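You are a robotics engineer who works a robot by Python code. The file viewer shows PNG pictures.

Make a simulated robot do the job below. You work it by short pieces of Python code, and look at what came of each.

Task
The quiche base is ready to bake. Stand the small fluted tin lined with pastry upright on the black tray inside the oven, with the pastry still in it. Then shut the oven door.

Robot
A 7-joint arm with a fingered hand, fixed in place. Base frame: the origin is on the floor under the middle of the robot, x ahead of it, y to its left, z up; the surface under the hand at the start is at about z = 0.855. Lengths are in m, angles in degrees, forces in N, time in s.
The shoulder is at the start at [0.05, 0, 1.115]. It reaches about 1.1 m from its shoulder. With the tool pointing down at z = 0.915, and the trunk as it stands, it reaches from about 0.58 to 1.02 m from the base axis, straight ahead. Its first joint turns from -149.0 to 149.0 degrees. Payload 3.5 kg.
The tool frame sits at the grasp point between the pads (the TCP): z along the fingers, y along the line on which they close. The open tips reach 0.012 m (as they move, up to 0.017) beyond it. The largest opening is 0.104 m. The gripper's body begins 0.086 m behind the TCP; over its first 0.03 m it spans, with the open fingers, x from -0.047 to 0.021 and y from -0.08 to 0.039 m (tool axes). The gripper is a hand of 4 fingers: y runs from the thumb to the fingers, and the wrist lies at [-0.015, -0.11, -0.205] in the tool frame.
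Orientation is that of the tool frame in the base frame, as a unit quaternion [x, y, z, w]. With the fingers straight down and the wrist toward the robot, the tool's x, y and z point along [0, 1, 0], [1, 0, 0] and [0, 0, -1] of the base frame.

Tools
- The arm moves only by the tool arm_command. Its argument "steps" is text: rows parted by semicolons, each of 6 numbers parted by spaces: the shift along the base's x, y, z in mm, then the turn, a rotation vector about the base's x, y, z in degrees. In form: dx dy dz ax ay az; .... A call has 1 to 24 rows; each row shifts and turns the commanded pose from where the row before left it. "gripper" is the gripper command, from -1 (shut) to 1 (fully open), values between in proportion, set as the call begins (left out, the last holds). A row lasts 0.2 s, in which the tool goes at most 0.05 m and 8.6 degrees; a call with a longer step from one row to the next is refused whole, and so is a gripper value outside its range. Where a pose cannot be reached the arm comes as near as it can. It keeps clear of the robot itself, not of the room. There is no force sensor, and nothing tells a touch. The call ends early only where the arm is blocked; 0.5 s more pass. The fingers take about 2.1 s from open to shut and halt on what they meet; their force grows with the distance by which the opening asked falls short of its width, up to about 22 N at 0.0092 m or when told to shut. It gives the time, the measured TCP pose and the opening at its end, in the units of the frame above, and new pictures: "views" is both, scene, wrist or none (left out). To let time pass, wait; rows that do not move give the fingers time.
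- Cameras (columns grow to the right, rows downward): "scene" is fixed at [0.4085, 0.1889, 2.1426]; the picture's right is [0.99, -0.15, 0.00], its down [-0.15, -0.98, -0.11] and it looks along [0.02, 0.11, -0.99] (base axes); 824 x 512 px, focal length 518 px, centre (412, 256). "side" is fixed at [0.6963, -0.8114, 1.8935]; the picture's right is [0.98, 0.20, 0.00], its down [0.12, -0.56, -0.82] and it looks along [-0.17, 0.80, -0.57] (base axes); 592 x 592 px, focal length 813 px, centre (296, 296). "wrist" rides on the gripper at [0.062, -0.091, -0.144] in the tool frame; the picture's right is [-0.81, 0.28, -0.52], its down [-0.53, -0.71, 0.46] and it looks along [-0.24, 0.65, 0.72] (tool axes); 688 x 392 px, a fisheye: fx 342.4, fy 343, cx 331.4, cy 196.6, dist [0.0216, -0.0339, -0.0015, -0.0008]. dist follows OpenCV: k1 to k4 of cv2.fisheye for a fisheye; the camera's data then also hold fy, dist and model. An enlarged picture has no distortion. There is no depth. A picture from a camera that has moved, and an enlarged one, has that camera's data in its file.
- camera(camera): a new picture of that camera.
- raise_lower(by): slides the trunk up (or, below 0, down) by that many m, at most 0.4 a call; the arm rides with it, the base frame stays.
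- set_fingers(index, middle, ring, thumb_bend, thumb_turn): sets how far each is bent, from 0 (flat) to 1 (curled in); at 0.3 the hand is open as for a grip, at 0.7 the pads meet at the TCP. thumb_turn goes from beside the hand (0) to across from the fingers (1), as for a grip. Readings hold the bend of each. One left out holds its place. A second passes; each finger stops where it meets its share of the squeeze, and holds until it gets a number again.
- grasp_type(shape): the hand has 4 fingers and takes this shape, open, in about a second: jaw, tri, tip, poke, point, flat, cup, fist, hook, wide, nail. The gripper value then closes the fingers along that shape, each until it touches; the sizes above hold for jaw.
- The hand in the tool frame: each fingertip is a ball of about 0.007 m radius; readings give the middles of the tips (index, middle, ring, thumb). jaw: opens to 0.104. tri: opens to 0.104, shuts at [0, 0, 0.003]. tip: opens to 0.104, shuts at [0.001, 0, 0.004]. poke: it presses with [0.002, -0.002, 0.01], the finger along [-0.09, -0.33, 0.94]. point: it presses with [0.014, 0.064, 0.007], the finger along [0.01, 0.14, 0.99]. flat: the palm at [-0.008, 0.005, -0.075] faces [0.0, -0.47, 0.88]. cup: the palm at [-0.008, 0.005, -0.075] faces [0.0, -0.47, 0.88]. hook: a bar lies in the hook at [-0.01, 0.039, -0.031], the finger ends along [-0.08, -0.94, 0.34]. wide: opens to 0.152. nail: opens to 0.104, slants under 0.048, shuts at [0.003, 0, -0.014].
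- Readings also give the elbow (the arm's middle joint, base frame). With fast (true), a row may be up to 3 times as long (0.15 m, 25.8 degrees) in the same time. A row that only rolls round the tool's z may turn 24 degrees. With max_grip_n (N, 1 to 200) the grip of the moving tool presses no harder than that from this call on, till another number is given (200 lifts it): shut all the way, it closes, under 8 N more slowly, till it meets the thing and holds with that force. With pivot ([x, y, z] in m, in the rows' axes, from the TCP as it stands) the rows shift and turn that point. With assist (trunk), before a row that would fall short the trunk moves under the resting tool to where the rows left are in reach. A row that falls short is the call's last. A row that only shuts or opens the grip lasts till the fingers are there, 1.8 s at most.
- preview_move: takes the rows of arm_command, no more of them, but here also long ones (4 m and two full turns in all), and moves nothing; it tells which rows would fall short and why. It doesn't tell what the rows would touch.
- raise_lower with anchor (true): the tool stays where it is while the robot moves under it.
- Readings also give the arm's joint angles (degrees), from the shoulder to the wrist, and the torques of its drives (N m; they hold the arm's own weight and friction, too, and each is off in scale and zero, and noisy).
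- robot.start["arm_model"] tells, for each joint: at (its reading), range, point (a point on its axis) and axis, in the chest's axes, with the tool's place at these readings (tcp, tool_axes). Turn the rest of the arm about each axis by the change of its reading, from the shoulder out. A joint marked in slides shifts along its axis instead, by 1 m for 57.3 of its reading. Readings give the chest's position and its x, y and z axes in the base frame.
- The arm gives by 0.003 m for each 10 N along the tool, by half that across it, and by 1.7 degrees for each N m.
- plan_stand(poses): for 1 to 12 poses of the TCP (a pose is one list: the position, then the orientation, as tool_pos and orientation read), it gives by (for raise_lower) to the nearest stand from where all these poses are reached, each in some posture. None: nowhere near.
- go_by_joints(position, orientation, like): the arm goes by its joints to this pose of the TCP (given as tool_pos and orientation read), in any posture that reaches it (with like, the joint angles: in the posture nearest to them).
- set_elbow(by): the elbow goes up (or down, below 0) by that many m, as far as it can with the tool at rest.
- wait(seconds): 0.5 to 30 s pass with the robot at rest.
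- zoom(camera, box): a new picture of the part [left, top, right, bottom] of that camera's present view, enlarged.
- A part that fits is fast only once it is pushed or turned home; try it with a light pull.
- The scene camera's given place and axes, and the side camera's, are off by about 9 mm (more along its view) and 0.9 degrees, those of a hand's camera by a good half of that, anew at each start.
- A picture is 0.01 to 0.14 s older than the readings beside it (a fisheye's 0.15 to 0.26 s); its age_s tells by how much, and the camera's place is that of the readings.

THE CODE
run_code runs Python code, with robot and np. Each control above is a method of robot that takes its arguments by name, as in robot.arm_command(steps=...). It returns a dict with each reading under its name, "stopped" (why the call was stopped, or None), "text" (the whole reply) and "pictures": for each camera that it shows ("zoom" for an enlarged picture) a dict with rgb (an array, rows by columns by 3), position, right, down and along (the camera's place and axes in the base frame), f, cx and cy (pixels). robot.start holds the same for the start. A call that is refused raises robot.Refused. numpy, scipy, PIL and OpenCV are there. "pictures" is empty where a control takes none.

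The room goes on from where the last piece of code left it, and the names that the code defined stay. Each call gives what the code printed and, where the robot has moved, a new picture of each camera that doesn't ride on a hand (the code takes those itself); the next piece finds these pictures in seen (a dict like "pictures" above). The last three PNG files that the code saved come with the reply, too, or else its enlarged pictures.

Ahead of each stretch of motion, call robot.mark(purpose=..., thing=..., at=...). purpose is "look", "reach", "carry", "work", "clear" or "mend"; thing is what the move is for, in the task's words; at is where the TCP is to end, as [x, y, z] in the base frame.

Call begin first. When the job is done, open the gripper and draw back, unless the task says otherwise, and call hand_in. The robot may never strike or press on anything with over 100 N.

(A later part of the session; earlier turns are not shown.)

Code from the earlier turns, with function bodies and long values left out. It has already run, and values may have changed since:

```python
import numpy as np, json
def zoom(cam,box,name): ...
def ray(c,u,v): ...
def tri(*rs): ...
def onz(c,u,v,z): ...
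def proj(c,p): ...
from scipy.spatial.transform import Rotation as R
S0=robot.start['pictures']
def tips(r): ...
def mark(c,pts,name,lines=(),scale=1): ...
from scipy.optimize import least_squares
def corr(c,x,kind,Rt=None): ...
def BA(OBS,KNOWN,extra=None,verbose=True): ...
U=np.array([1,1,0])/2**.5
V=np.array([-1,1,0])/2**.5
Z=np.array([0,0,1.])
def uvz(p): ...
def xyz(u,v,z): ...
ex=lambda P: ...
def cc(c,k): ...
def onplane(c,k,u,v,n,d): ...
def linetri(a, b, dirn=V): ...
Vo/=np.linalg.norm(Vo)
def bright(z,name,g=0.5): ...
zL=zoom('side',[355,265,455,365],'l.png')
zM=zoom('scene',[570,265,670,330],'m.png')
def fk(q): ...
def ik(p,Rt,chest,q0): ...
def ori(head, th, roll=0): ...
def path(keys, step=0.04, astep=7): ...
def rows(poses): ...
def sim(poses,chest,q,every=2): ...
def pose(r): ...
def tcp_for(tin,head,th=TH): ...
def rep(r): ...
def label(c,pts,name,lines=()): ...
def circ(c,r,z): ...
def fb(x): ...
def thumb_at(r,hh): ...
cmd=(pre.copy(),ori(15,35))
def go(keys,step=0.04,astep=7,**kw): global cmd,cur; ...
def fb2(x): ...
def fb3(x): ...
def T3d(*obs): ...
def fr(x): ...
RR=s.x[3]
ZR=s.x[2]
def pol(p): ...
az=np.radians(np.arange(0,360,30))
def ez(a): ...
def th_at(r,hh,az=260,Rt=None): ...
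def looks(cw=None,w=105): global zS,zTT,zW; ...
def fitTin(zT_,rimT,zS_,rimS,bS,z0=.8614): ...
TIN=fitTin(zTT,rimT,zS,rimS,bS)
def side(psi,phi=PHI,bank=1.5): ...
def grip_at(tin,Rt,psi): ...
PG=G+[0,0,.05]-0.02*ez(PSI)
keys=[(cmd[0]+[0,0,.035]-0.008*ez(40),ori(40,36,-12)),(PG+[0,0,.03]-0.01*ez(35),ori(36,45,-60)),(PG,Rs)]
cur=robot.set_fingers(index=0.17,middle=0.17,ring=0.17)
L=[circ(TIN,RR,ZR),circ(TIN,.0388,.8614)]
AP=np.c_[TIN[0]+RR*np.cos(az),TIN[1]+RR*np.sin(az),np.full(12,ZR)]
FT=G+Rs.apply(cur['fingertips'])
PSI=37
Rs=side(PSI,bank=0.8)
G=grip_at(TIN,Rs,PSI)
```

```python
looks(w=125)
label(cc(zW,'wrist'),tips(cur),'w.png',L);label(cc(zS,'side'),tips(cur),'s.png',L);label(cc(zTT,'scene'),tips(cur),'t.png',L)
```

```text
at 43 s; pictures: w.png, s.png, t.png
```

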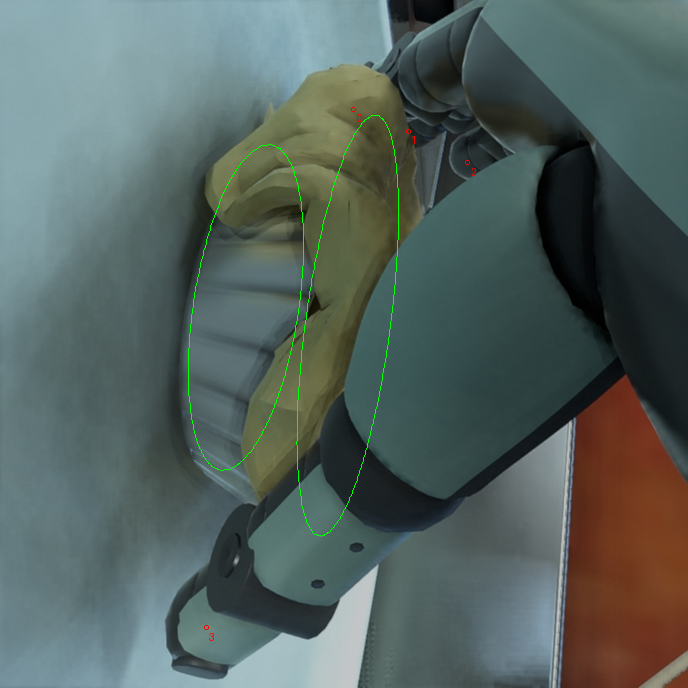

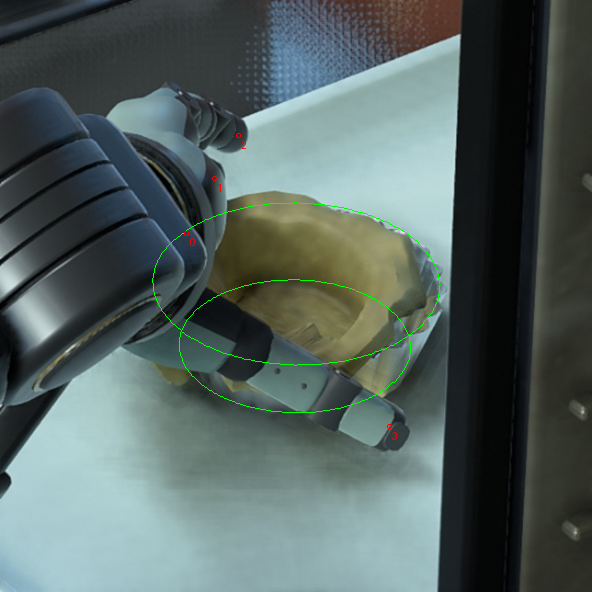

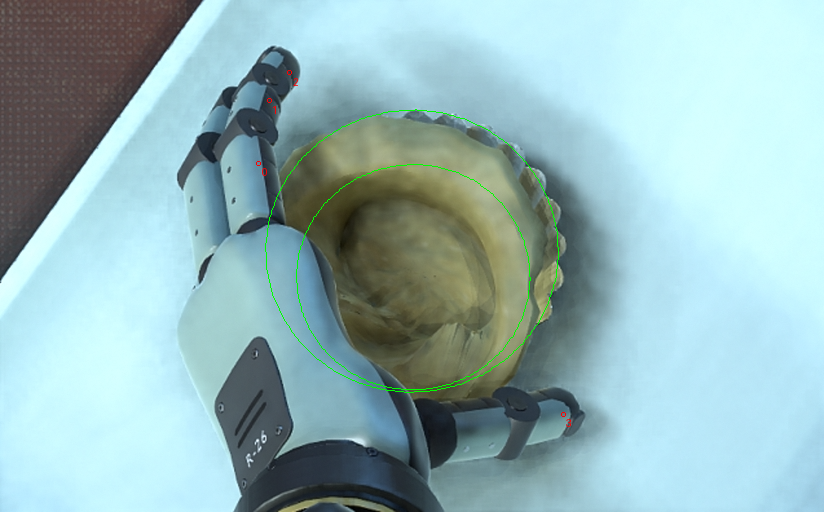

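```python
cur=robot.set_fingers(index=0.37,middle=0.37,thumb_bend=0.53);rep(cur)
for f in tips(cur): print(pol(f))
```

```text
stopped None t 44.7 tcp [0.4574, 0.6266, 0.8758] uvz [0.7665 0.1196 0.8758] gap 0.096 bend [0.3, 0.3, 0.17, 0.35, 0.97]
 q [-51.5, 98.4, 5.1, 5.1, 35.5, -48.5, -104.4] tq [-0.76, 19.58, 5.28, 4.33, 0.44, 0.45, 0.12] chest [-0.0006, 0.0008, 0.9345]
 tips [[0.0057, 0.0614, 0.0018], [-0.0114, 0.0579, 0.0059], [-0.0295, 0.077, -0.0067], [0.0024, -0.0507, 0.0025]]
r 0.0504 az 133 h 0.0095
r 0.0474 az 116 h 0.0199
r 0.0663 az 118 h 0.0421
r 0.0620 az 305 h 0.0105
at 45 s; pictures: scene, side
```

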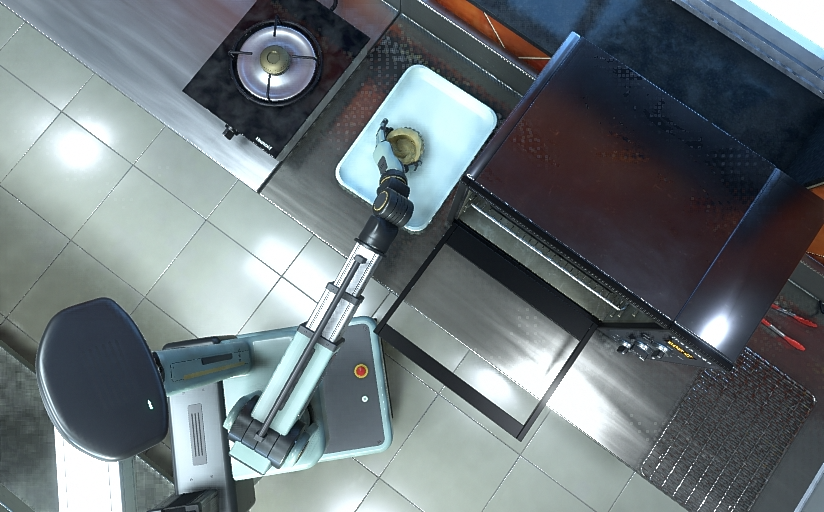

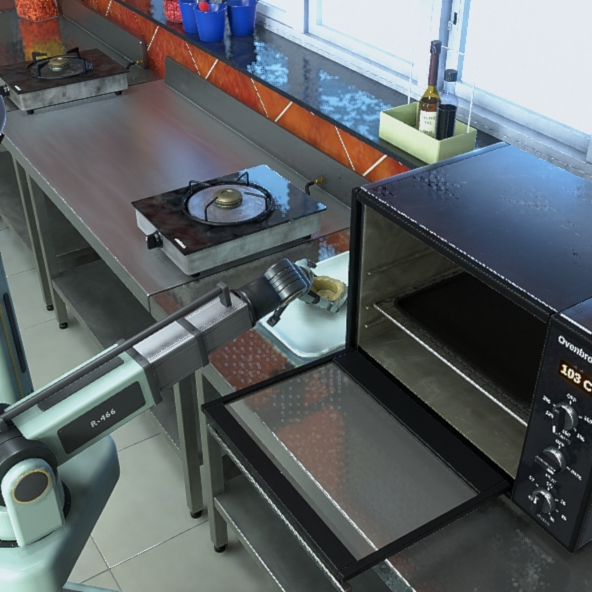

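```python
looks(w=125)
label(cc(zW,'wrist'),tips(cur),'w.png',L);label(cc(zS,'side'),tips(cur),'s.png',L);label(cc(zTT,'scene'),tips(cur),'t.png',L)
zWg=zW
```

```text
at 45 s; pictures: w.png, s.png, t.png
```

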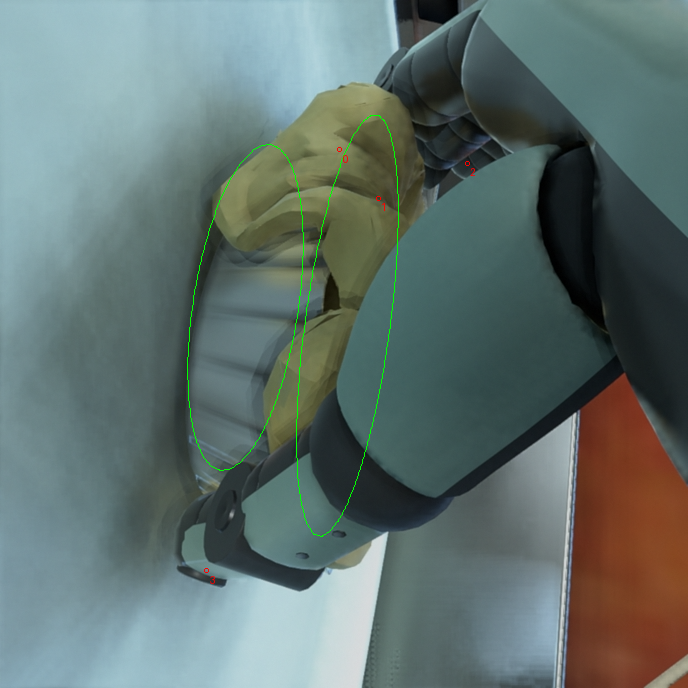

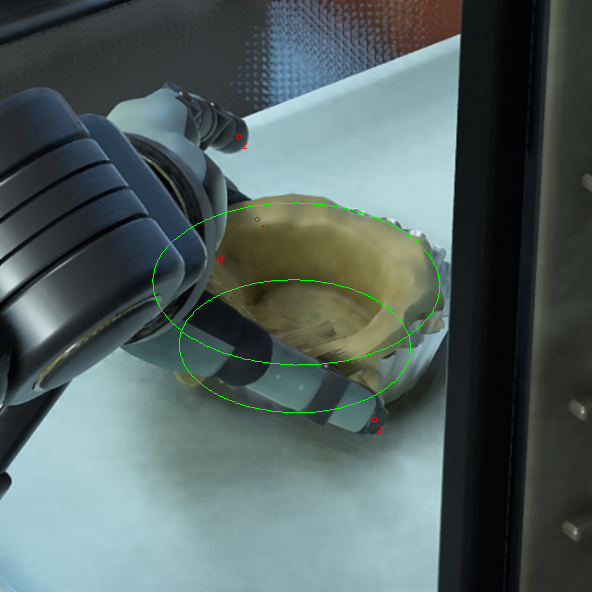

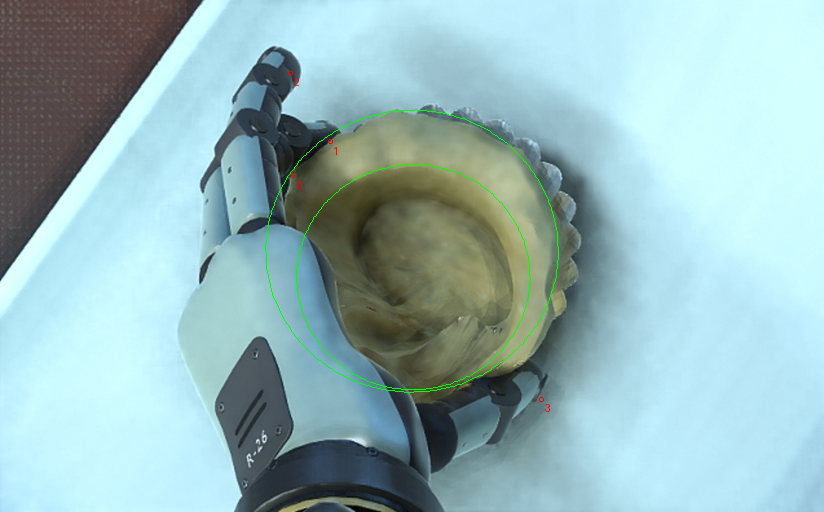

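```python
robot.mark(purpose='carry',thing='small fluted tin lined with pastry',at=(G+[0,0,.025]).tolist())
go([(G+[0,0,.025],Rs)],0.007,5)
for f in tips(cur): print(pol(f-[0,0,.025]))
TIN0=TIN.copy();TIN=TIN0+[0.007,0,.025]
looks(w=125)
L2=[circ(TIN,RR,TIN[2]+.0255),circ(TIN,.0388,TIN[2])]
label(cc(zW,'wrist'),tips(cur),'w.png',L2);label(cc(zS,'side'),tips(cur),'s.png',L2);label(cc(zTT,'scene'),tips(cur),'t.png',L2)
```

```text
stopped None t 46.8 tcp [0.4548, 0.6269, 0.8997] uvz [0.7649 0.1217 0.8997] gap 0.0787 bend [0.34, 0.33, 0.17, 0.55, 0.96]
 q [-51.5, 100.8, 5.2, 5.2, 34.3, -50.5, -102.6] tq [0.18, 21.09, 7.24, 5.64, 0.58, 0.58, 0.05] chest [-0.0005, 0.0008, 0.9345]
 tips [[0.0069, 0.055, 0.0034], [-0.0119, 0.0552, 0.0054], [-0.0295, 0.077, -0.0067], [0.0053, -0.0395, 0.0045]]
 err mm [-0.6177  0.8381 -1.6653] [-0.2032 -0.1134 -0.0643]
r 0.0461 az 135 h 0.0064
r 0.0462 az 118 h 0.0195
r 0.0678 az 119 h 0.0410
r 0.0492 az 301 h 0.0060
at 47 s; pictures: scene, side, w.png, s.png, t.png
```

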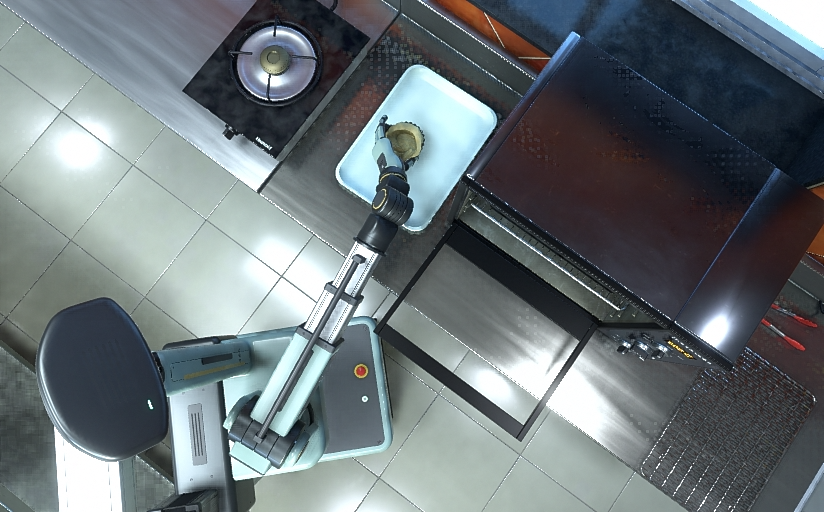

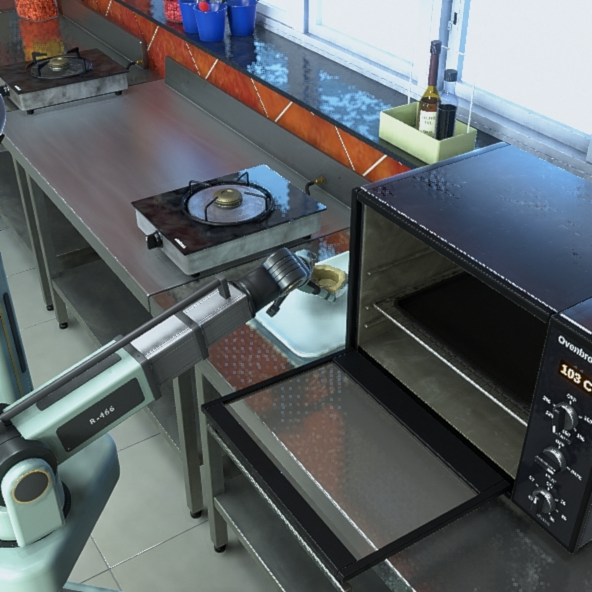

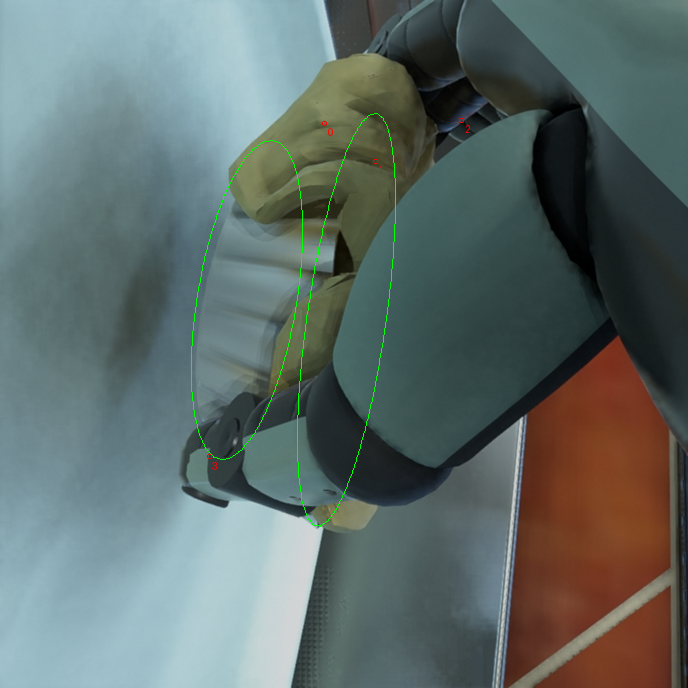

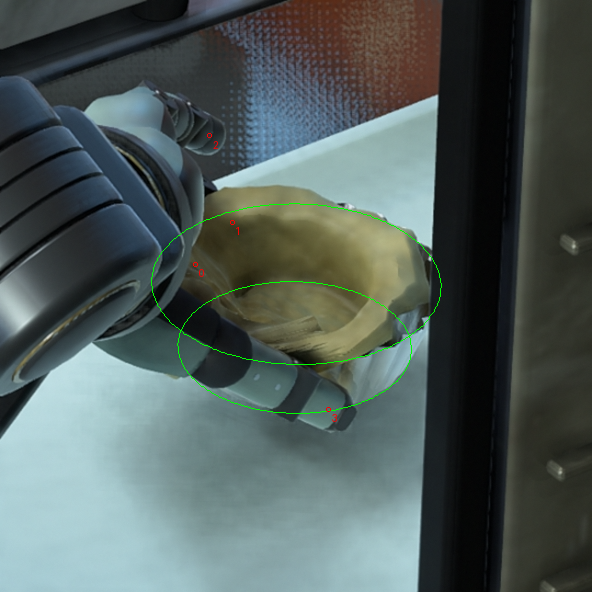

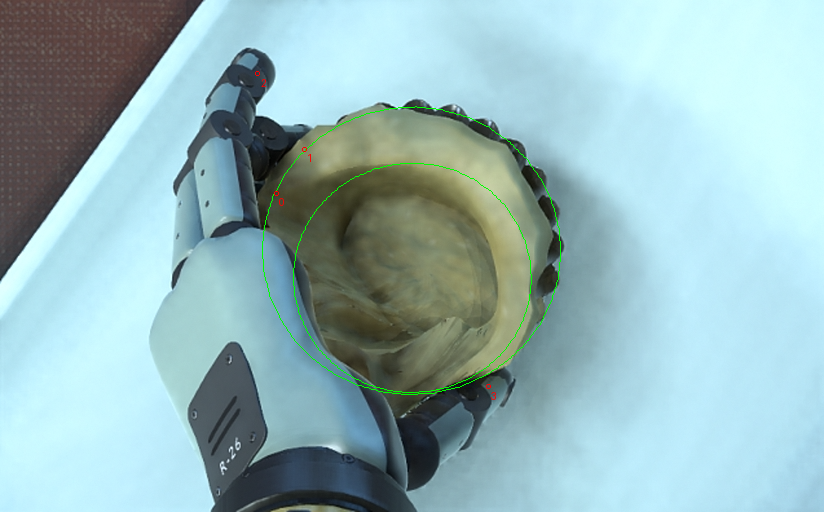

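```python
zWa,zSa,zTa=zW,zS,zTT
looks(w=125)
print(np.abs(zWa['rgb'].astype(int)-zW['rgb']).mean(),np.abs(zTa['rgb'].astype(int)-zTT['rgb']).mean())
print(robot.preview_move(steps='0 0 0 0 0 0')['text'])
```

```text
7.159868932531098 0.789867610993123
every row is in reach
fingertips at the last pose, as now bent (base frame): [[0.42, 0.67, 0.893], [0.431, 0.677, 0.907], [0.419, 0.696, 0.928], [0.478, 0.595, 0.894]]
at 47 s; pictures: scene, side, w.png, s.png, t.png
```

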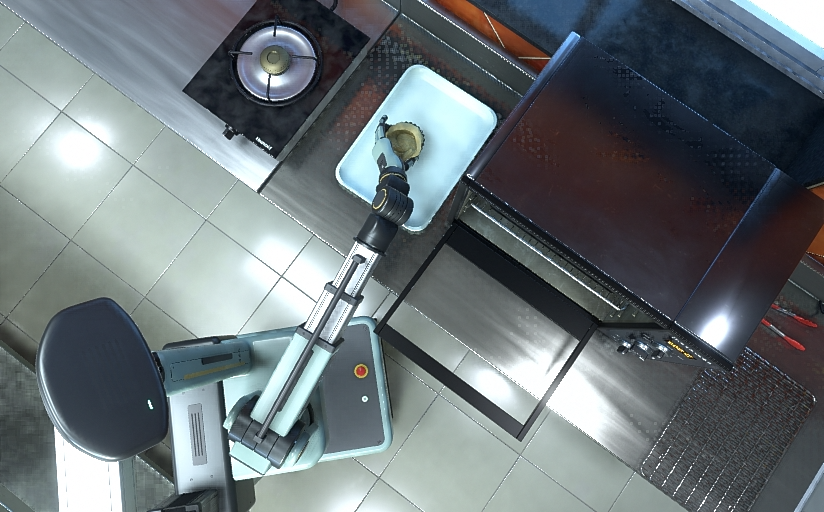

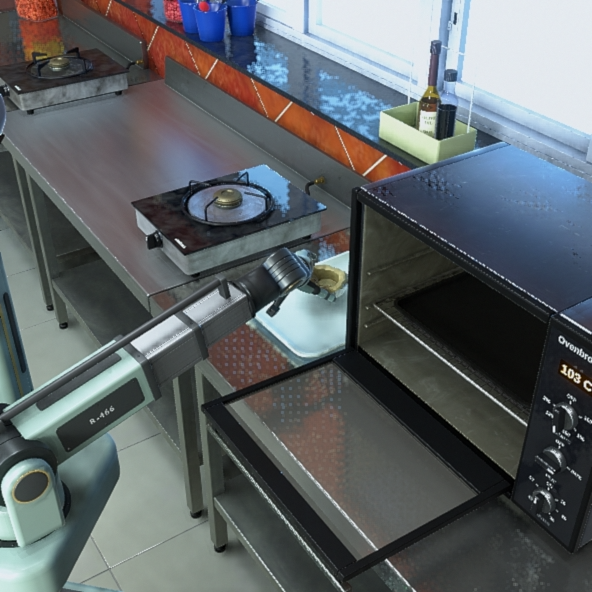

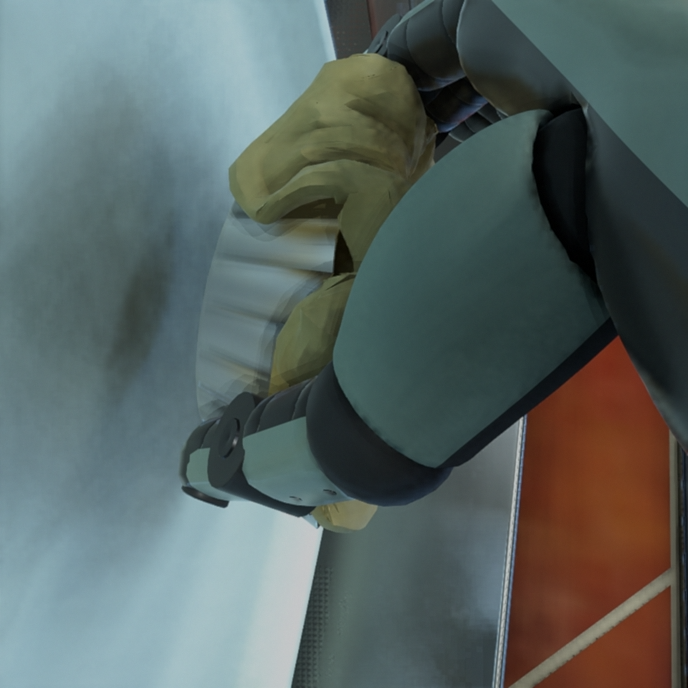

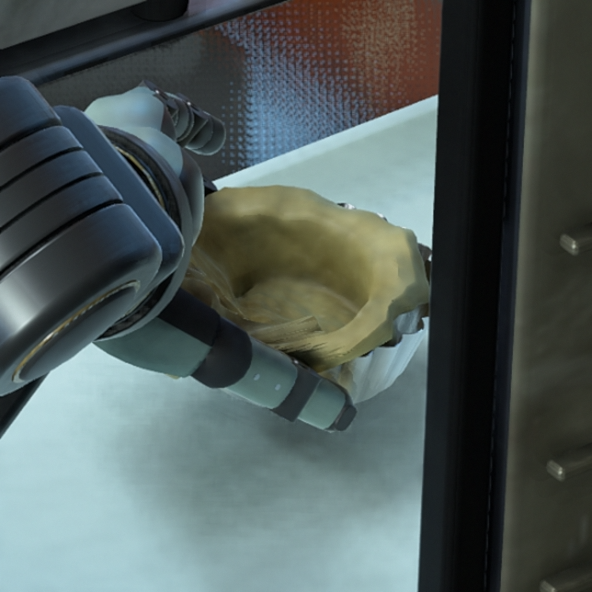

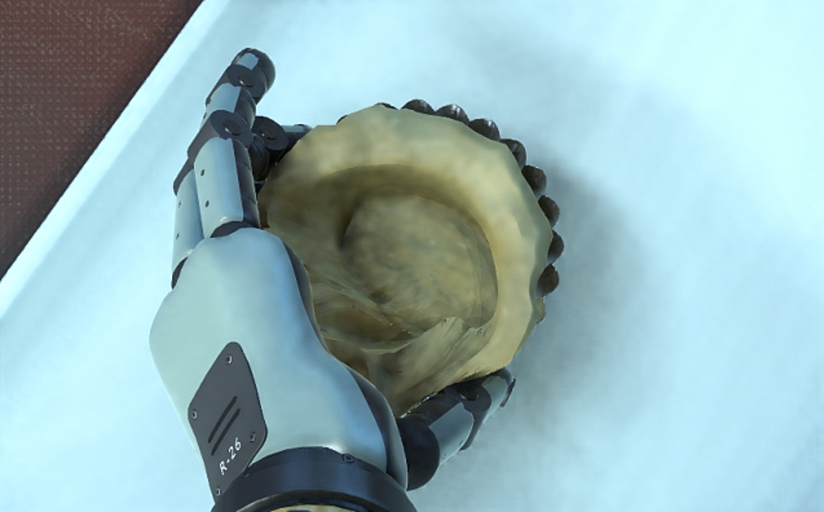

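```python
def circ3(c,n,r,hh,N=181):
    a=np.radians(np.linspace(0,360,N));e1=np.cross([0,1,0],n);e1/=np.linalg.norm(e1);e2=np.cross(n,e1)
    return c+n*hh+r*(np.outer(np.cos(a),e1)+np.outer(np.sin(a),e2))
def dpts(c,k,pts,curve):
    Q=proj(cc(c,k),curve);out=[]
    sc=np.linalg.norm(curve.mean(0)-c['position'])/c['f']
    for p in pts:
        A=Q[:-1];B=Q[1:];t=np.clip(((p-A)*(B-A)).sum(1)/((B-A)**2).sum(1),0,1)
        D=p-(A+t[:,None]*(B-A));i=np.argmin((D**2).sum(1));e=(B-A)[i]
        out.append(sc*(e[0]*D[i,1]-e[1]*D[i,0])/np.linalg.norm(e))
    return out
def fitpose(x0,data):
    def f(x):
        n=np.array([x[3],x[4],1]);n/=np.linalg.norm(n);r=[]
        for c,k,kind,pts in data:
            cv=circ3(x[:3],n,.0477,.0255) if kind=='rim' else circ3(x[:3],n,.0388,0)
            r+=dpts(c,k,np.array(pts,float),cv)
        return np.r_[r,x[3]*.003,x[4]*.003]
    s=least_squares(f,x0,x_scale=[.001,.001,.001,.02,.02]);n=np.array([s.x[3],s.x[4],1]);n/=np.linalg.norm(n)
    print(s.x,'tilt',np.degrees(np.arccos(n[2])),'toward',np.degrees(np.arctan2(n[1],n[0])),'rms',np.sqrt(np.mean(s.fun**2)));return s.x[:3],n
tc,tn=fitpose(np.r_[TIN,0,0],[(zTT,'scene','rim',[(417,99),(452,105),(488,120),(520,143),(544,171),(559,208),(564,247),(558,284)]),
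 (zW,'wrist','base',[(230,215),(212,258),(200,310),(196,365),(200,415)]),(zW,'wrist','rim',[(332,224),(329,268)]),
 (zS,'side','base',[(360,401),(385,388),(405,368)]),(zS,'side','rim',[(346,206),(428,254),(424,326),(395,344),(372,355)])])
L2=[circ3(tc,tn,.0477,.0255,37),circ3(tc,tn,.0388,0,37)]
label(cc(zW,'wrist'),tips(cur),'w.png',L2);label(cc(zS,'side'),tips(cur),'s.png',L2);label(cc(zTT,'scene'),tips(cur),'t.png',L2)
print('lowest',L2[1][:,2].min(),tips(cur)[:,2])
```

```text
[0.46   0.6398 0.8866 0.038  0.0045] tilt 2.1892173847690195 toward 6.694386276691755 rms 0.0005426151822839814
lowest 0.8851278743050639 [0.8928 0.9059 0.9274 0.8924]
at 47 s; pictures: w.png, s.png, t.png
```

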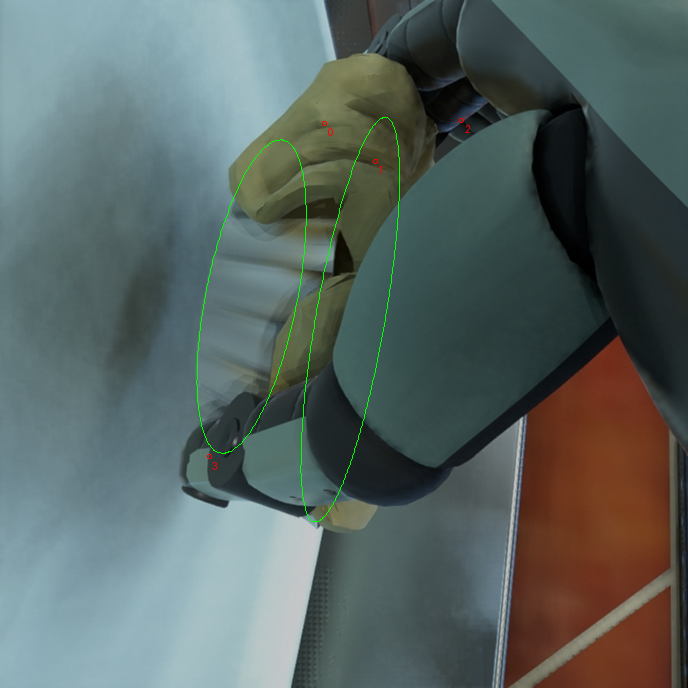

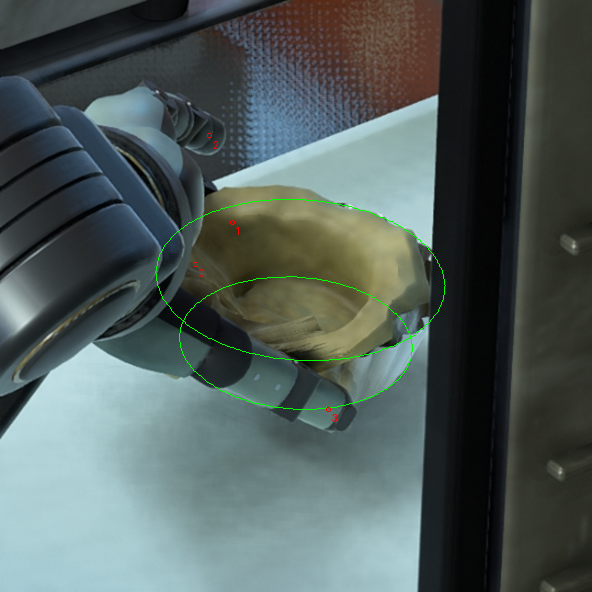

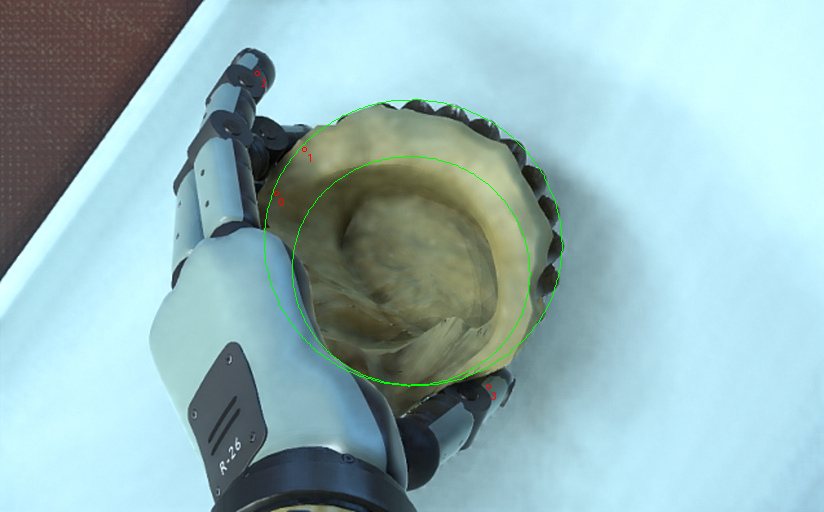

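```python
from scipy.interpolate import CubicSpline
from scipy.spatial.transform import Slerp
def path2(keys,n,ease=0.18):
    from scipy.interpolate import PchipInterpolator
    Pk=np.array([k[0] for k in keys]);Rk=R.concatenate([k[1] for k in keys])
    d=[max(np.linalg.norm(Pk[i+1]-Pk[i]),(Rk[i+1]*Rk[i].inv()).magnitude()*0.3) for i in range(len(keys)-1)]
    s=np.r_[0,np.cumsum(d)]
    t=(np.arange(n)+.5)/n; w_=np.minimum(1,np.minimum(t,1-t)/ease*.75+.25); ss=np.r_[0,np.cumsum(w_)]/w_.sum()*s[-1]
    sp=PchipInterpolator(s,Pk);sl=Slerp(s,Rk)
    return [(sp(x),sl(min(x,s[-1]))) for x in ss]
def go2(ps,**kw):
    global cmd,cur
    cur=robot.arm_command(steps=rows(ps),**kw);cmd=ps[-1];rep(cur)
    print(' err mm',(np.array(cur['tool_pos'])-cmd[0])*1000,np.degrees((pose(cur)[1]*cmd[1].inv()).as_rotvec()))
pm,Rmeas=pose(cur)
tin_tool=Rmeas.inv().apply(tc-pm);tn_tool=Rmeas.inv().apply(tn);print(tin_tool)
def hold(u,v,z,psi):
    Rt=side(psi,bank=0.8);return (xyz(u,v,z)-Rt.apply(tin_tool),Rt)
keys=[cmd,hold(.745,.11,.95,34),hold(.66,.055,1.02,24),hold(.592,-.04,1.05,12),hold(.582,-.14,1.052,4),hold(.605,-.235,1.052,-1),hold(.655,-.28,1.052,-3)]
ps=path2(keys,24)
q=sim(ps,0.9345,np.array(cur['joint angles']))
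HB=np.array(list(cur['fingertips'])+[[-.047,.07,-.03],[-.047,.039,-.1],[.062,-.091,-.144]])
for p,Rt in ps[::2]:
    c=uvz(p+Rt.apply(tin_tool));H=uvz(p+Rt.apply(HB));print(c.round(3),'tin gap to corner %.3f'%(np.hypot(max(.677-c[0],0),max(c[1]+.075,0))-.055),'hand %.3f'%min(np.hypot(max(.677-a[0],0),max(a[1]+.075,0)) for a in H))
print(max(np.linalg.norm(a[0]-b[0]) for a,b in zip(ps,ps[1:])))
print(robot.preview_move(steps=rows(ps))['text'])
```

```text
[0.0024 0.007  0.0176]
0 [0.765 0.121 0.901] [ -51.7  100.7    5.2    5.2   34.3  -50.3 -102.5] W [0.603 0.03  1.043]
2 [0.755 0.117 0.924] [-51.7 103.    5.    5.   32.4 -51.7 -99.8] W [0.592 0.029 1.065]
4 [0.735 0.107 0.959] [-51.5 107.1   4.7   4.7  29.4 -54.4 -95.6] W [0.569 0.024 1.101]
6 [0.699 0.089 0.996] [-51.4 112.3   3.9   3.9  24.  -57.2 -88.5] W [0.527 0.019 1.138]
8 [0.658 0.063 1.026] [-50.5 117.4   3.    3.   19.5 -60.8 -82.7] W [0.481 0.007 1.168]
10 [0.623 0.026 1.046] [-48.2 121.8   2.3   2.3  16.1 -64.2 -78.5] W [ 0.442 -0.014  1.188]
12 [ 0.59  -0.019  1.06 ] [-44.2 125.7   1.6   1.6  14.1 -67.6 -75.9] W [ 0.406 -0.041  1.202]
14 [ 0.569 -0.067  1.064] [-39.1 127.6   1.2   1.2  14.  -69.5 -75.5] W [ 0.384 -0.072  1.206]
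16 [ 0.567 -0.125  1.065] [-32.1 127.3   1.4   1.4  16.3 -69.7 -77.6] W [ 0.382 -0.116  1.207]
18 [ 0.572 -0.182  1.065] [-25.3 126.    1.8   1.8  19.6 -69.3 -80.9] W [ 0.388 -0.163  1.207]
20 [ 0.592 -0.232  1.065] [-20.9 123.5   2.6   2.6  21.3 -67.5 -83.2] W [ 0.409 -0.204  1.207]
22 [ 0.622 -0.261  1.065] [-19.6 121.2   3.6   3.6  21.7 -65.3 -84.1] W [ 0.44  -0.228  1.207]
24 [ 0.642 -0.276  1.065] [-19.2 120.    4.1   4.1  21.6 -64.  -84.3] W [ 0.46  -0.241  1.207]
[0.778 0.126 0.888] tin gap to corner 0.146 hand 0.146
[0.768 0.122 0.91 ] tin gap to corner 0.142 hand 0.151
[0.748 0.112 0.946] tin gap to corner 0.132 hand 0.143
[0.712 0.092 0.983] tin gap to corner 0.112 hand 0.125
[0.671 0.065 1.013] tin gap to corner 0.086 hand 0.106
[0.636 0.027 1.033] tin gap to corner 0.055 hand 0.096
[ 0.604 -0.019  1.047] tin gap to corner 0.037 hand 0.109
[ 0.583 -0.068  1.051] tin gap to corner 0.039 hand 0.081
[ 0.581 -0.127  1.052] tin gap to corner 0.041 hand 0.050
[ 0.586 -0.185  1.052] tin gap to corner 0.036 hand 0.043
[ 0.606 -0.236  1.052] tin gap to corner 0.016 hand 0.020
[ 0.636 -0.265  1.052] tin gap to corner -0.014 hand 0.000
[ 0.655 -0.28   1.052] tin gap to corner -0.033 hand 0.000
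0.029613068475823654
every row is in reach
fingertips at the last pose, as now bent (base frame): [[0.649, 0.314, 1.057], [0.662, 0.313, 1.071], [0.665, 0.335, 1.092], [0.646, 0.22, 1.057]]
at 47 s; pictures: scene, side
```

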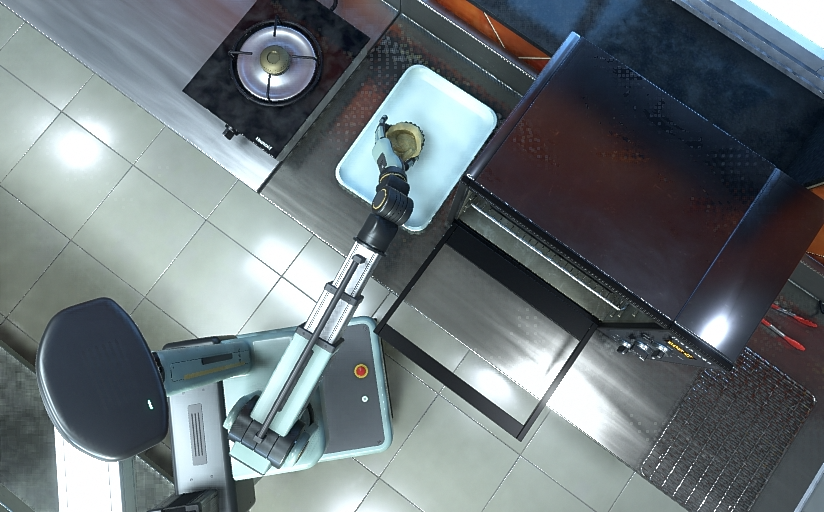

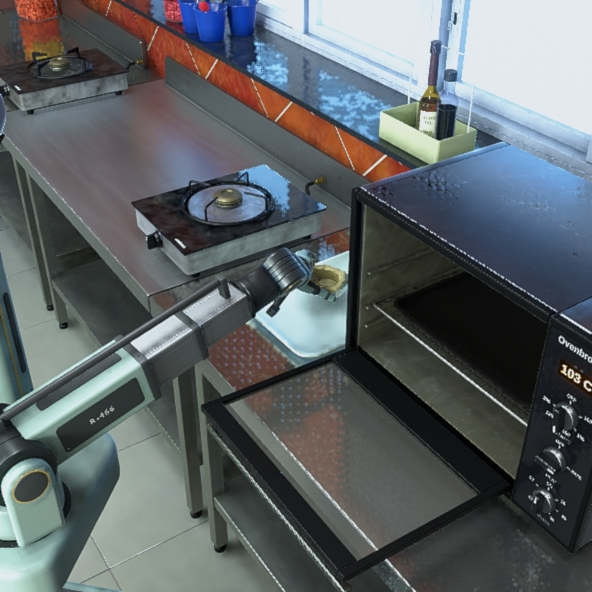

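```python
robot.mark(purpose='carry',thing='small fluted tin lined with pastry',at=ps[-1][0].tolist())
go2(ps)
```

```text
stopped None t 52.1 tcp [0.6476, 0.2593, 1.0639] uvz [ 0.6413 -0.2746  1.0639] gap 0.0767 bend [0.34, 0.33, 0.17, 0.57, 0.97]
 q [-18.9, 120.0, 4.2, 4.2, 22.2, -64.5, -84.4] tq [-0.12, 17.14, 18.53, 14.37, 0.4, 0.88, 0.07] chest [-0.0004, 0.0004, 0.9345]
 tips [[0.0072, 0.0534, 0.0038], [-0.0118, 0.0548, 0.0056], [-0.0295, 0.077, -0.0067], [0.0044, -0.038, 0.0032]]
 err mm [-1.285  0.719 -1.157] [0.1046 0.4759 0.0062]
at 52 s; pictures: scene, side
```

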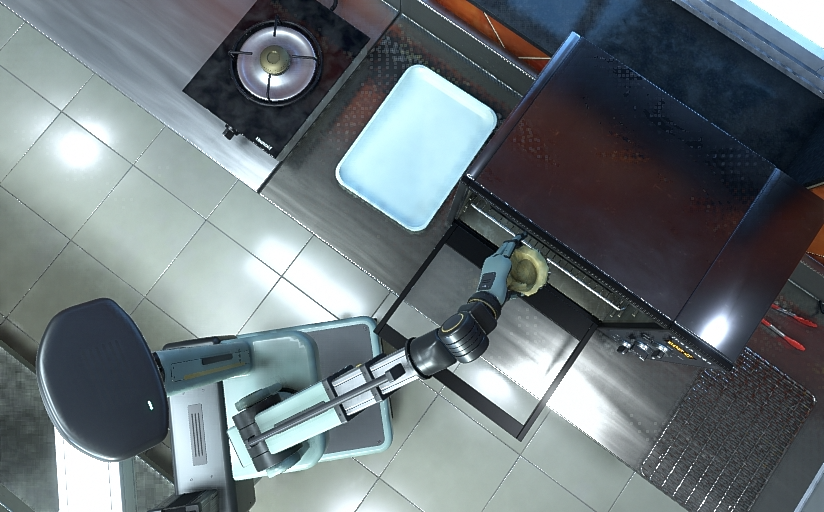

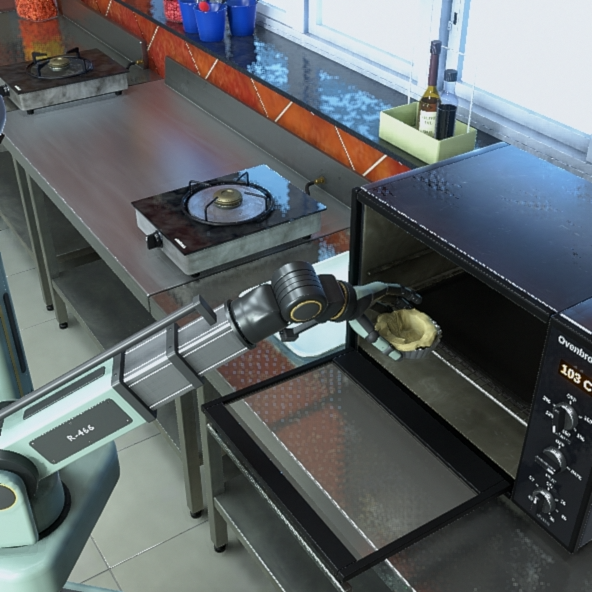

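```python
pm,Rmeas=pose(cur);tc=pm+Rmeas.apply(tin_tool);tn=Rmeas.apply(tn_tool);TIN=tc.copy();r7=cur
zW11=zoom('wrist',[110,0,500,392],'w11.png')
zS11=zoom('side',[350,250,530,430],'s11.png')
u,v=proj(cc(S0['scene'],'scene'),tc)[0]; zT11=zoom('scene',[u-70,v-50,u+90,v+50],'t11.png')
L2=[circ3(tc,tn,.0477,.0255,37),circ3(tc,tn,.0388,0,37)]
def brt(z,g=.6):
    z=dict(z);z['rgb']=(255*(z['rgb']/255.)**g).astype(np.uint8);return z
label(cc(brt(zW11),'wrist'),tips(cur),'w11.png',L2);label(cc(brt(zS11),'side'),tips(cur),'s11.png',L2);label(cc(zT11,'scene'),tips(cur),'t11.png',L2)
```

```text
at 52 s; pictures: w11.png, s11.png, t11.png
```

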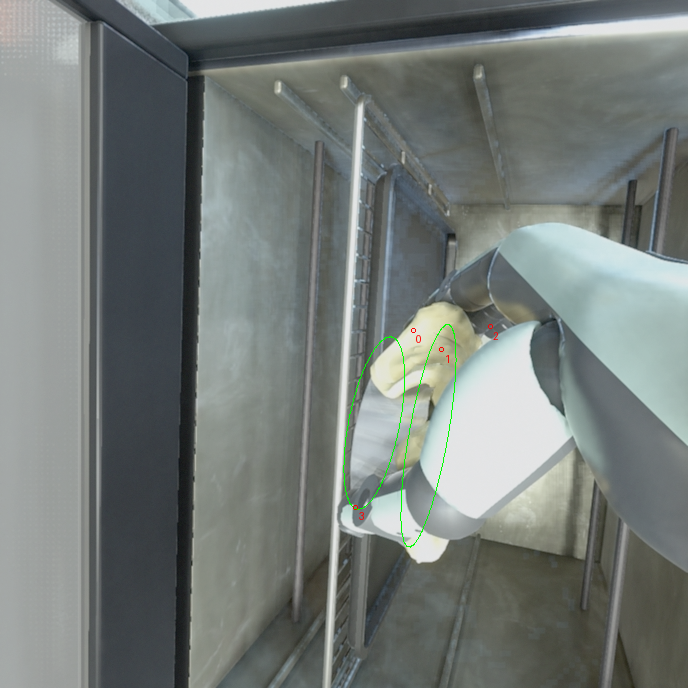

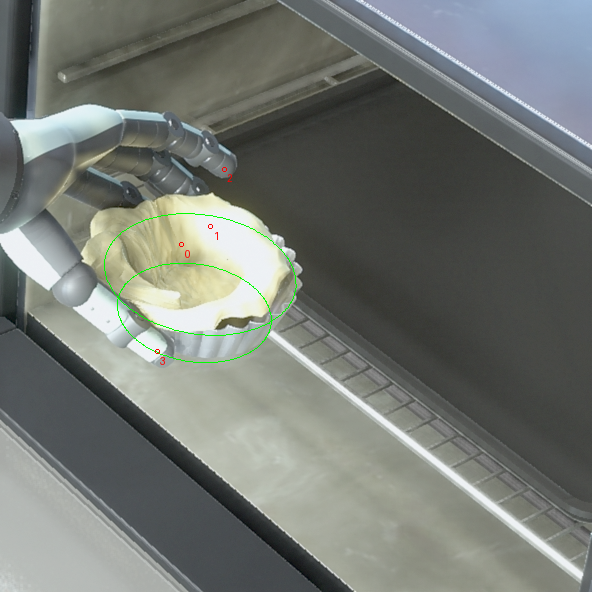

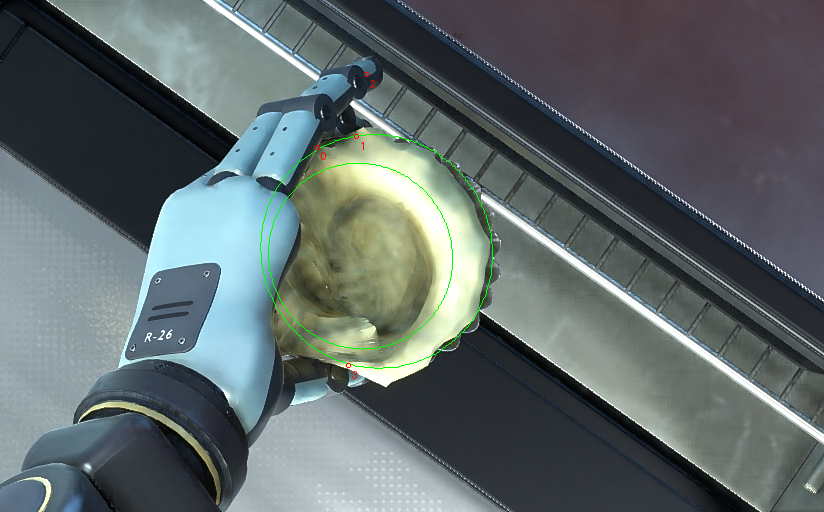

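```python
Wn=robot.camera(camera='wrist')['pictures']['wrist']
p_=onplane(zW11,'wrist',395,180,V,-.13);u,v=proj(cc(Wn,'wrist'),p_)[0];print(u,v)
zW12=zoom('wrist',[u-55,v-55,u+55,v+55],'w12.png');bright(zW12,'w12.png',.5)
for n,a in dict(rod=(671,130),rod2=(632,182),lowrod=(320,143),rail=(345,78),railtop=(479,68),floorL=(205,76),backL=(450,205)).items(): print(n,uvz(onplane(zW11,'wrist',*a,V,-.099)))
print('rack bar',uvz(linetri((zW11,'wrist',353,250),(zS11,'side',400,431),Vo)),uvz(linetri((zW11,'wrist',353,250),(zT11,'scene',600,283),Vo)),uvz(linetri((zS11,'side',400,431),(zT11,'scene',600,283),Vo)))
print('rack corner',T3d((zW11,'wrist',361,98),(zL,'side',112,226)))
print('rail end',[uvz(T3d((zW11,'wrist',*a),(zL,'side',*b))[0]) for a,b in [((345,79),(70,253)),((279,86),(63,360)),((479,69),(82,50))]])
```

```text
325.223130671577 73.60768336068969
rod [ 0.807  -0.099   1.1884]
rod2 [ 0.9296 -0.099   1.1883]
lowrod [ 0.8066 -0.099   0.9323]
rail [ 0.7106 -0.099   0.9976]
railtop [ 0.7115 -0.099   1.0738]
floorL [ 0.6958 -0.099   0.914 ]
backL [ 1.0263 -0.099   0.9993]
rack bar [0.7163 0.0037 1.0057] [0.7131 0.0037 1.0071] [0.7124 0.0037 1.01  ]
rack corner (array([0.5828, 0.4332, 1.006 ]), [0.0016695047331013438, 0.0016695047331015784])
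rail end [array([ 0.7036, -0.1029,  1.0012]), array([ 0.7017, -0.1049,  0.9609]), array([ 0.7058, -0.1014,  1.0755])]
at 52 s; pictures: w12.png
```

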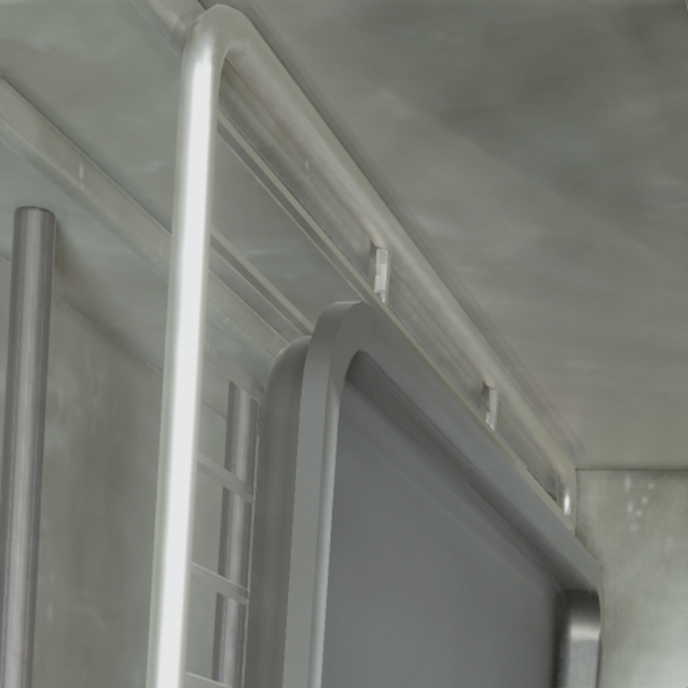

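```python
print('rack',uvz(linetri((zW12,'wrist',179,500),(zS11,'side',400,431),Vo)))
for n,a,b in [('rim low edge',(293,550),(400,385)),('rim top inner',(330,550),(400,358)),('rim top outer',(318,550),(400,372))]:
    print(n,uvz(linetri((zW12,'wrist',*a),(zL,'side',*b),Vo)))
print('rim outer w/ scene',uvz(linetri((zW12,'wrist',305,550),(zM,'scene',200,139),Vo)))
for uu in (.735,.74,.745): print('bottom',uvz(onplane(zW12,'wrist',251,550,U,uu)))
for zz in (1.018,1.022): print('back rim',uvz(onplane(zW12,'wrist',601,650,Z,zz)))
for uu in (.96,.98,1.0): print('back floor',uvz(onplane(zW12,'wrist',556,650,U,uu)),uvz(onplane(zW12,'wrist',601,650,U,uu)))
print('wire',uvz(T3d((zW12,'wrist',382,260),(zL,'side',343,143))[0]),uvz(T3d((zW12,'wrist',490,395),(zL,'side',563,52))[0]))
print('inner corner',uvz(T3d((zW12,'wrist',353,355),(zL,'side',254,222))[0]))
```

```text
rack [0.7169 0.0037 1.005 ]
rim low edge [0.7281 0.0038 1.0189]
rim top inner [0.733  0.0038 1.023 ]
rim top outer [0.7289 0.0038 1.0225]
rim outer w/ scene [0.7266 0.0038 1.0213]
bottom [ 0.735  -0.1757  1.0098]
bottom [ 0.74   -0.1748  1.0079]
bottom [ 0.745  -0.1739  1.0059]
back rim [ 0.9904 -0.1558  1.018 ]
back rim [ 0.9687 -0.1586  1.022 ]
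back floor [ 0.96   -0.1601  1.0114] [ 0.96   -0.1597  1.0236]
back floor [ 0.98   -0.1575  1.0072] [ 0.98   -0.1571  1.0199]
back floor [ 1.     -0.1549  1.003 ] [ 1.     -0.1545  1.0162]
wire [ 0.8124 -0.1065  1.0035] [ 0.909  -0.1055  1.0025]
inner corner [ 0.7426 -0.1444  1.0221]
at 52 s; pictures: none, as the robot has not moved
```

```python
keys=[cmd,hold(.72,-.295,1.042,-3),hold(.795,-.302,1.037,-3),hold(.818,-.303,1.027,-3),hold(.821,-.303,1.0118,-3)]
ps=path2(keys,17,0.3)
for p,Rt in ps: print(uvz(p+Rt.apply(tin_tool)).round(3),'W',uvz(p+Rt.apply([-.015,-.11,-.205])).round(3))
print(robot.preview_move(steps=rows(ps))['text'])
robot.mark(purpose='carry',thing='small fluted tin lined with pastry',at=ps[-1][0].tolist())
go2(ps)
```

```text
[ 0.655 -0.28   1.052] W [ 0.46  -0.241  1.207]
[ 0.659 -0.281  1.051] W [ 0.464 -0.243  1.206]
[ 0.666 -0.283  1.05 ] W [ 0.47  -0.244  1.205]
[ 0.674 -0.285  1.048] W [ 0.479 -0.247  1.203]
[ 0.684 -0.288  1.047] W [ 0.489 -0.249  1.201]
[ 0.696 -0.291  1.045] W [ 0.501 -0.252  1.2  ]
[ 0.71  -0.293  1.043] W [ 0.515 -0.255  1.198]
[ 0.723 -0.296  1.042] W [ 0.528 -0.257  1.196]
[ 0.737 -0.297  1.041] W [ 0.542 -0.259  1.196]
[ 0.751 -0.299  1.04 ] W [ 0.556 -0.26   1.195]
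[ 0.765 -0.3    1.039] W [ 0.57  -0.261  1.194]
[ 0.779 -0.301  1.039] W [ 0.584 -0.262  1.193]
[ 0.793 -0.302  1.037] W [ 0.598 -0.263  1.192]
[ 0.806 -0.303  1.034] W [ 0.611 -0.264  1.189]
[ 0.816 -0.303  1.029] W [ 0.621 -0.264  1.184]
[ 0.819 -0.303  1.024] W [ 0.624 -0.264  1.179]
[ 0.821 -0.303  1.017] W [ 0.625 -0.264  1.172]
[ 0.821 -0.303  1.012] W [ 0.626 -0.264  1.167]
every row is in reach
fingertips at the last pose, as now bent (base frame): [[0.783, 0.414, 1.017], [0.796, 0.413, 1.03], [0.799, 0.436, 1.052], [0.779, 0.322, 1.018]]
stopped None t 55.8 tcp [0.7828, 0.3624, 1.0247] uvz [ 0.8098 -0.2973  1.0247] gap 0.0766 bend [0.34, 0.33, 0.17, 0.57, 0.97]
 q [-23.7, 110.2, 7.9, 7.9, 19.9, -53.7, -83.9] tq [-0.19, 22.42, 12.61, 9.79, 0.37, 0.88, 0.03] chest [-0.0012, 0.0008, 0.9341]
 tips [[0.0072, 0.0534, 0.0038], [-0.0118, 0.0548, 0.0056], [-0.0295, 0.077, -0.0067], [0.0044, -0.038, 0.0032]]
 err mm [ 0.2718  2.7027 -0.157 ] [0.0526 0.3244 0.1076]
at 56 s; pictures: scene, side
```

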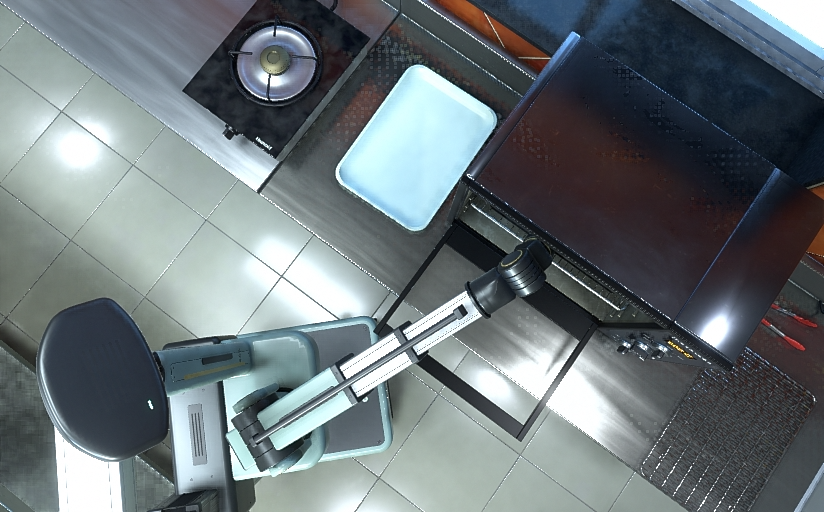

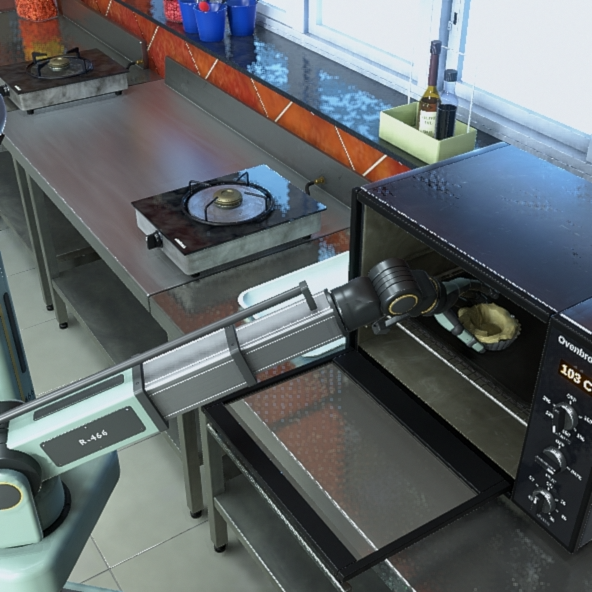

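```python
pm,Rmeas=pose(cur);tc=pm+Rmeas.apply(tin_tool);tn=Rmeas.apply(tn_tool);TIN=tc.copy();r8=cur;print(uvz(tc),tips(cur)[:,2])
zW13=zoom('wrist',[200,70,460,330],'w13.png')
u,v=proj(cc(S0['side'],'side'),tc+[0,0,.02])[0];zS13=zoom('side',[u-70,v-70,u+70,v+70],'s13.png')
L2=[circ3(tc,tn,.0477,.0255,37),circ3(tc,tn,.0388,0,37)]
label(cc(brt(zW13),'wrist'),tips(cur),'w13.png',L2);label(cc(brt(zS13),'side'),tips(cur),'s13.png',L2)
```

```text
[ 0.8231 -0.3012  1.0116] [1.0175 1.0309 1.0526 1.0187]
at 56 s; pictures: w13.png, s13.png
```

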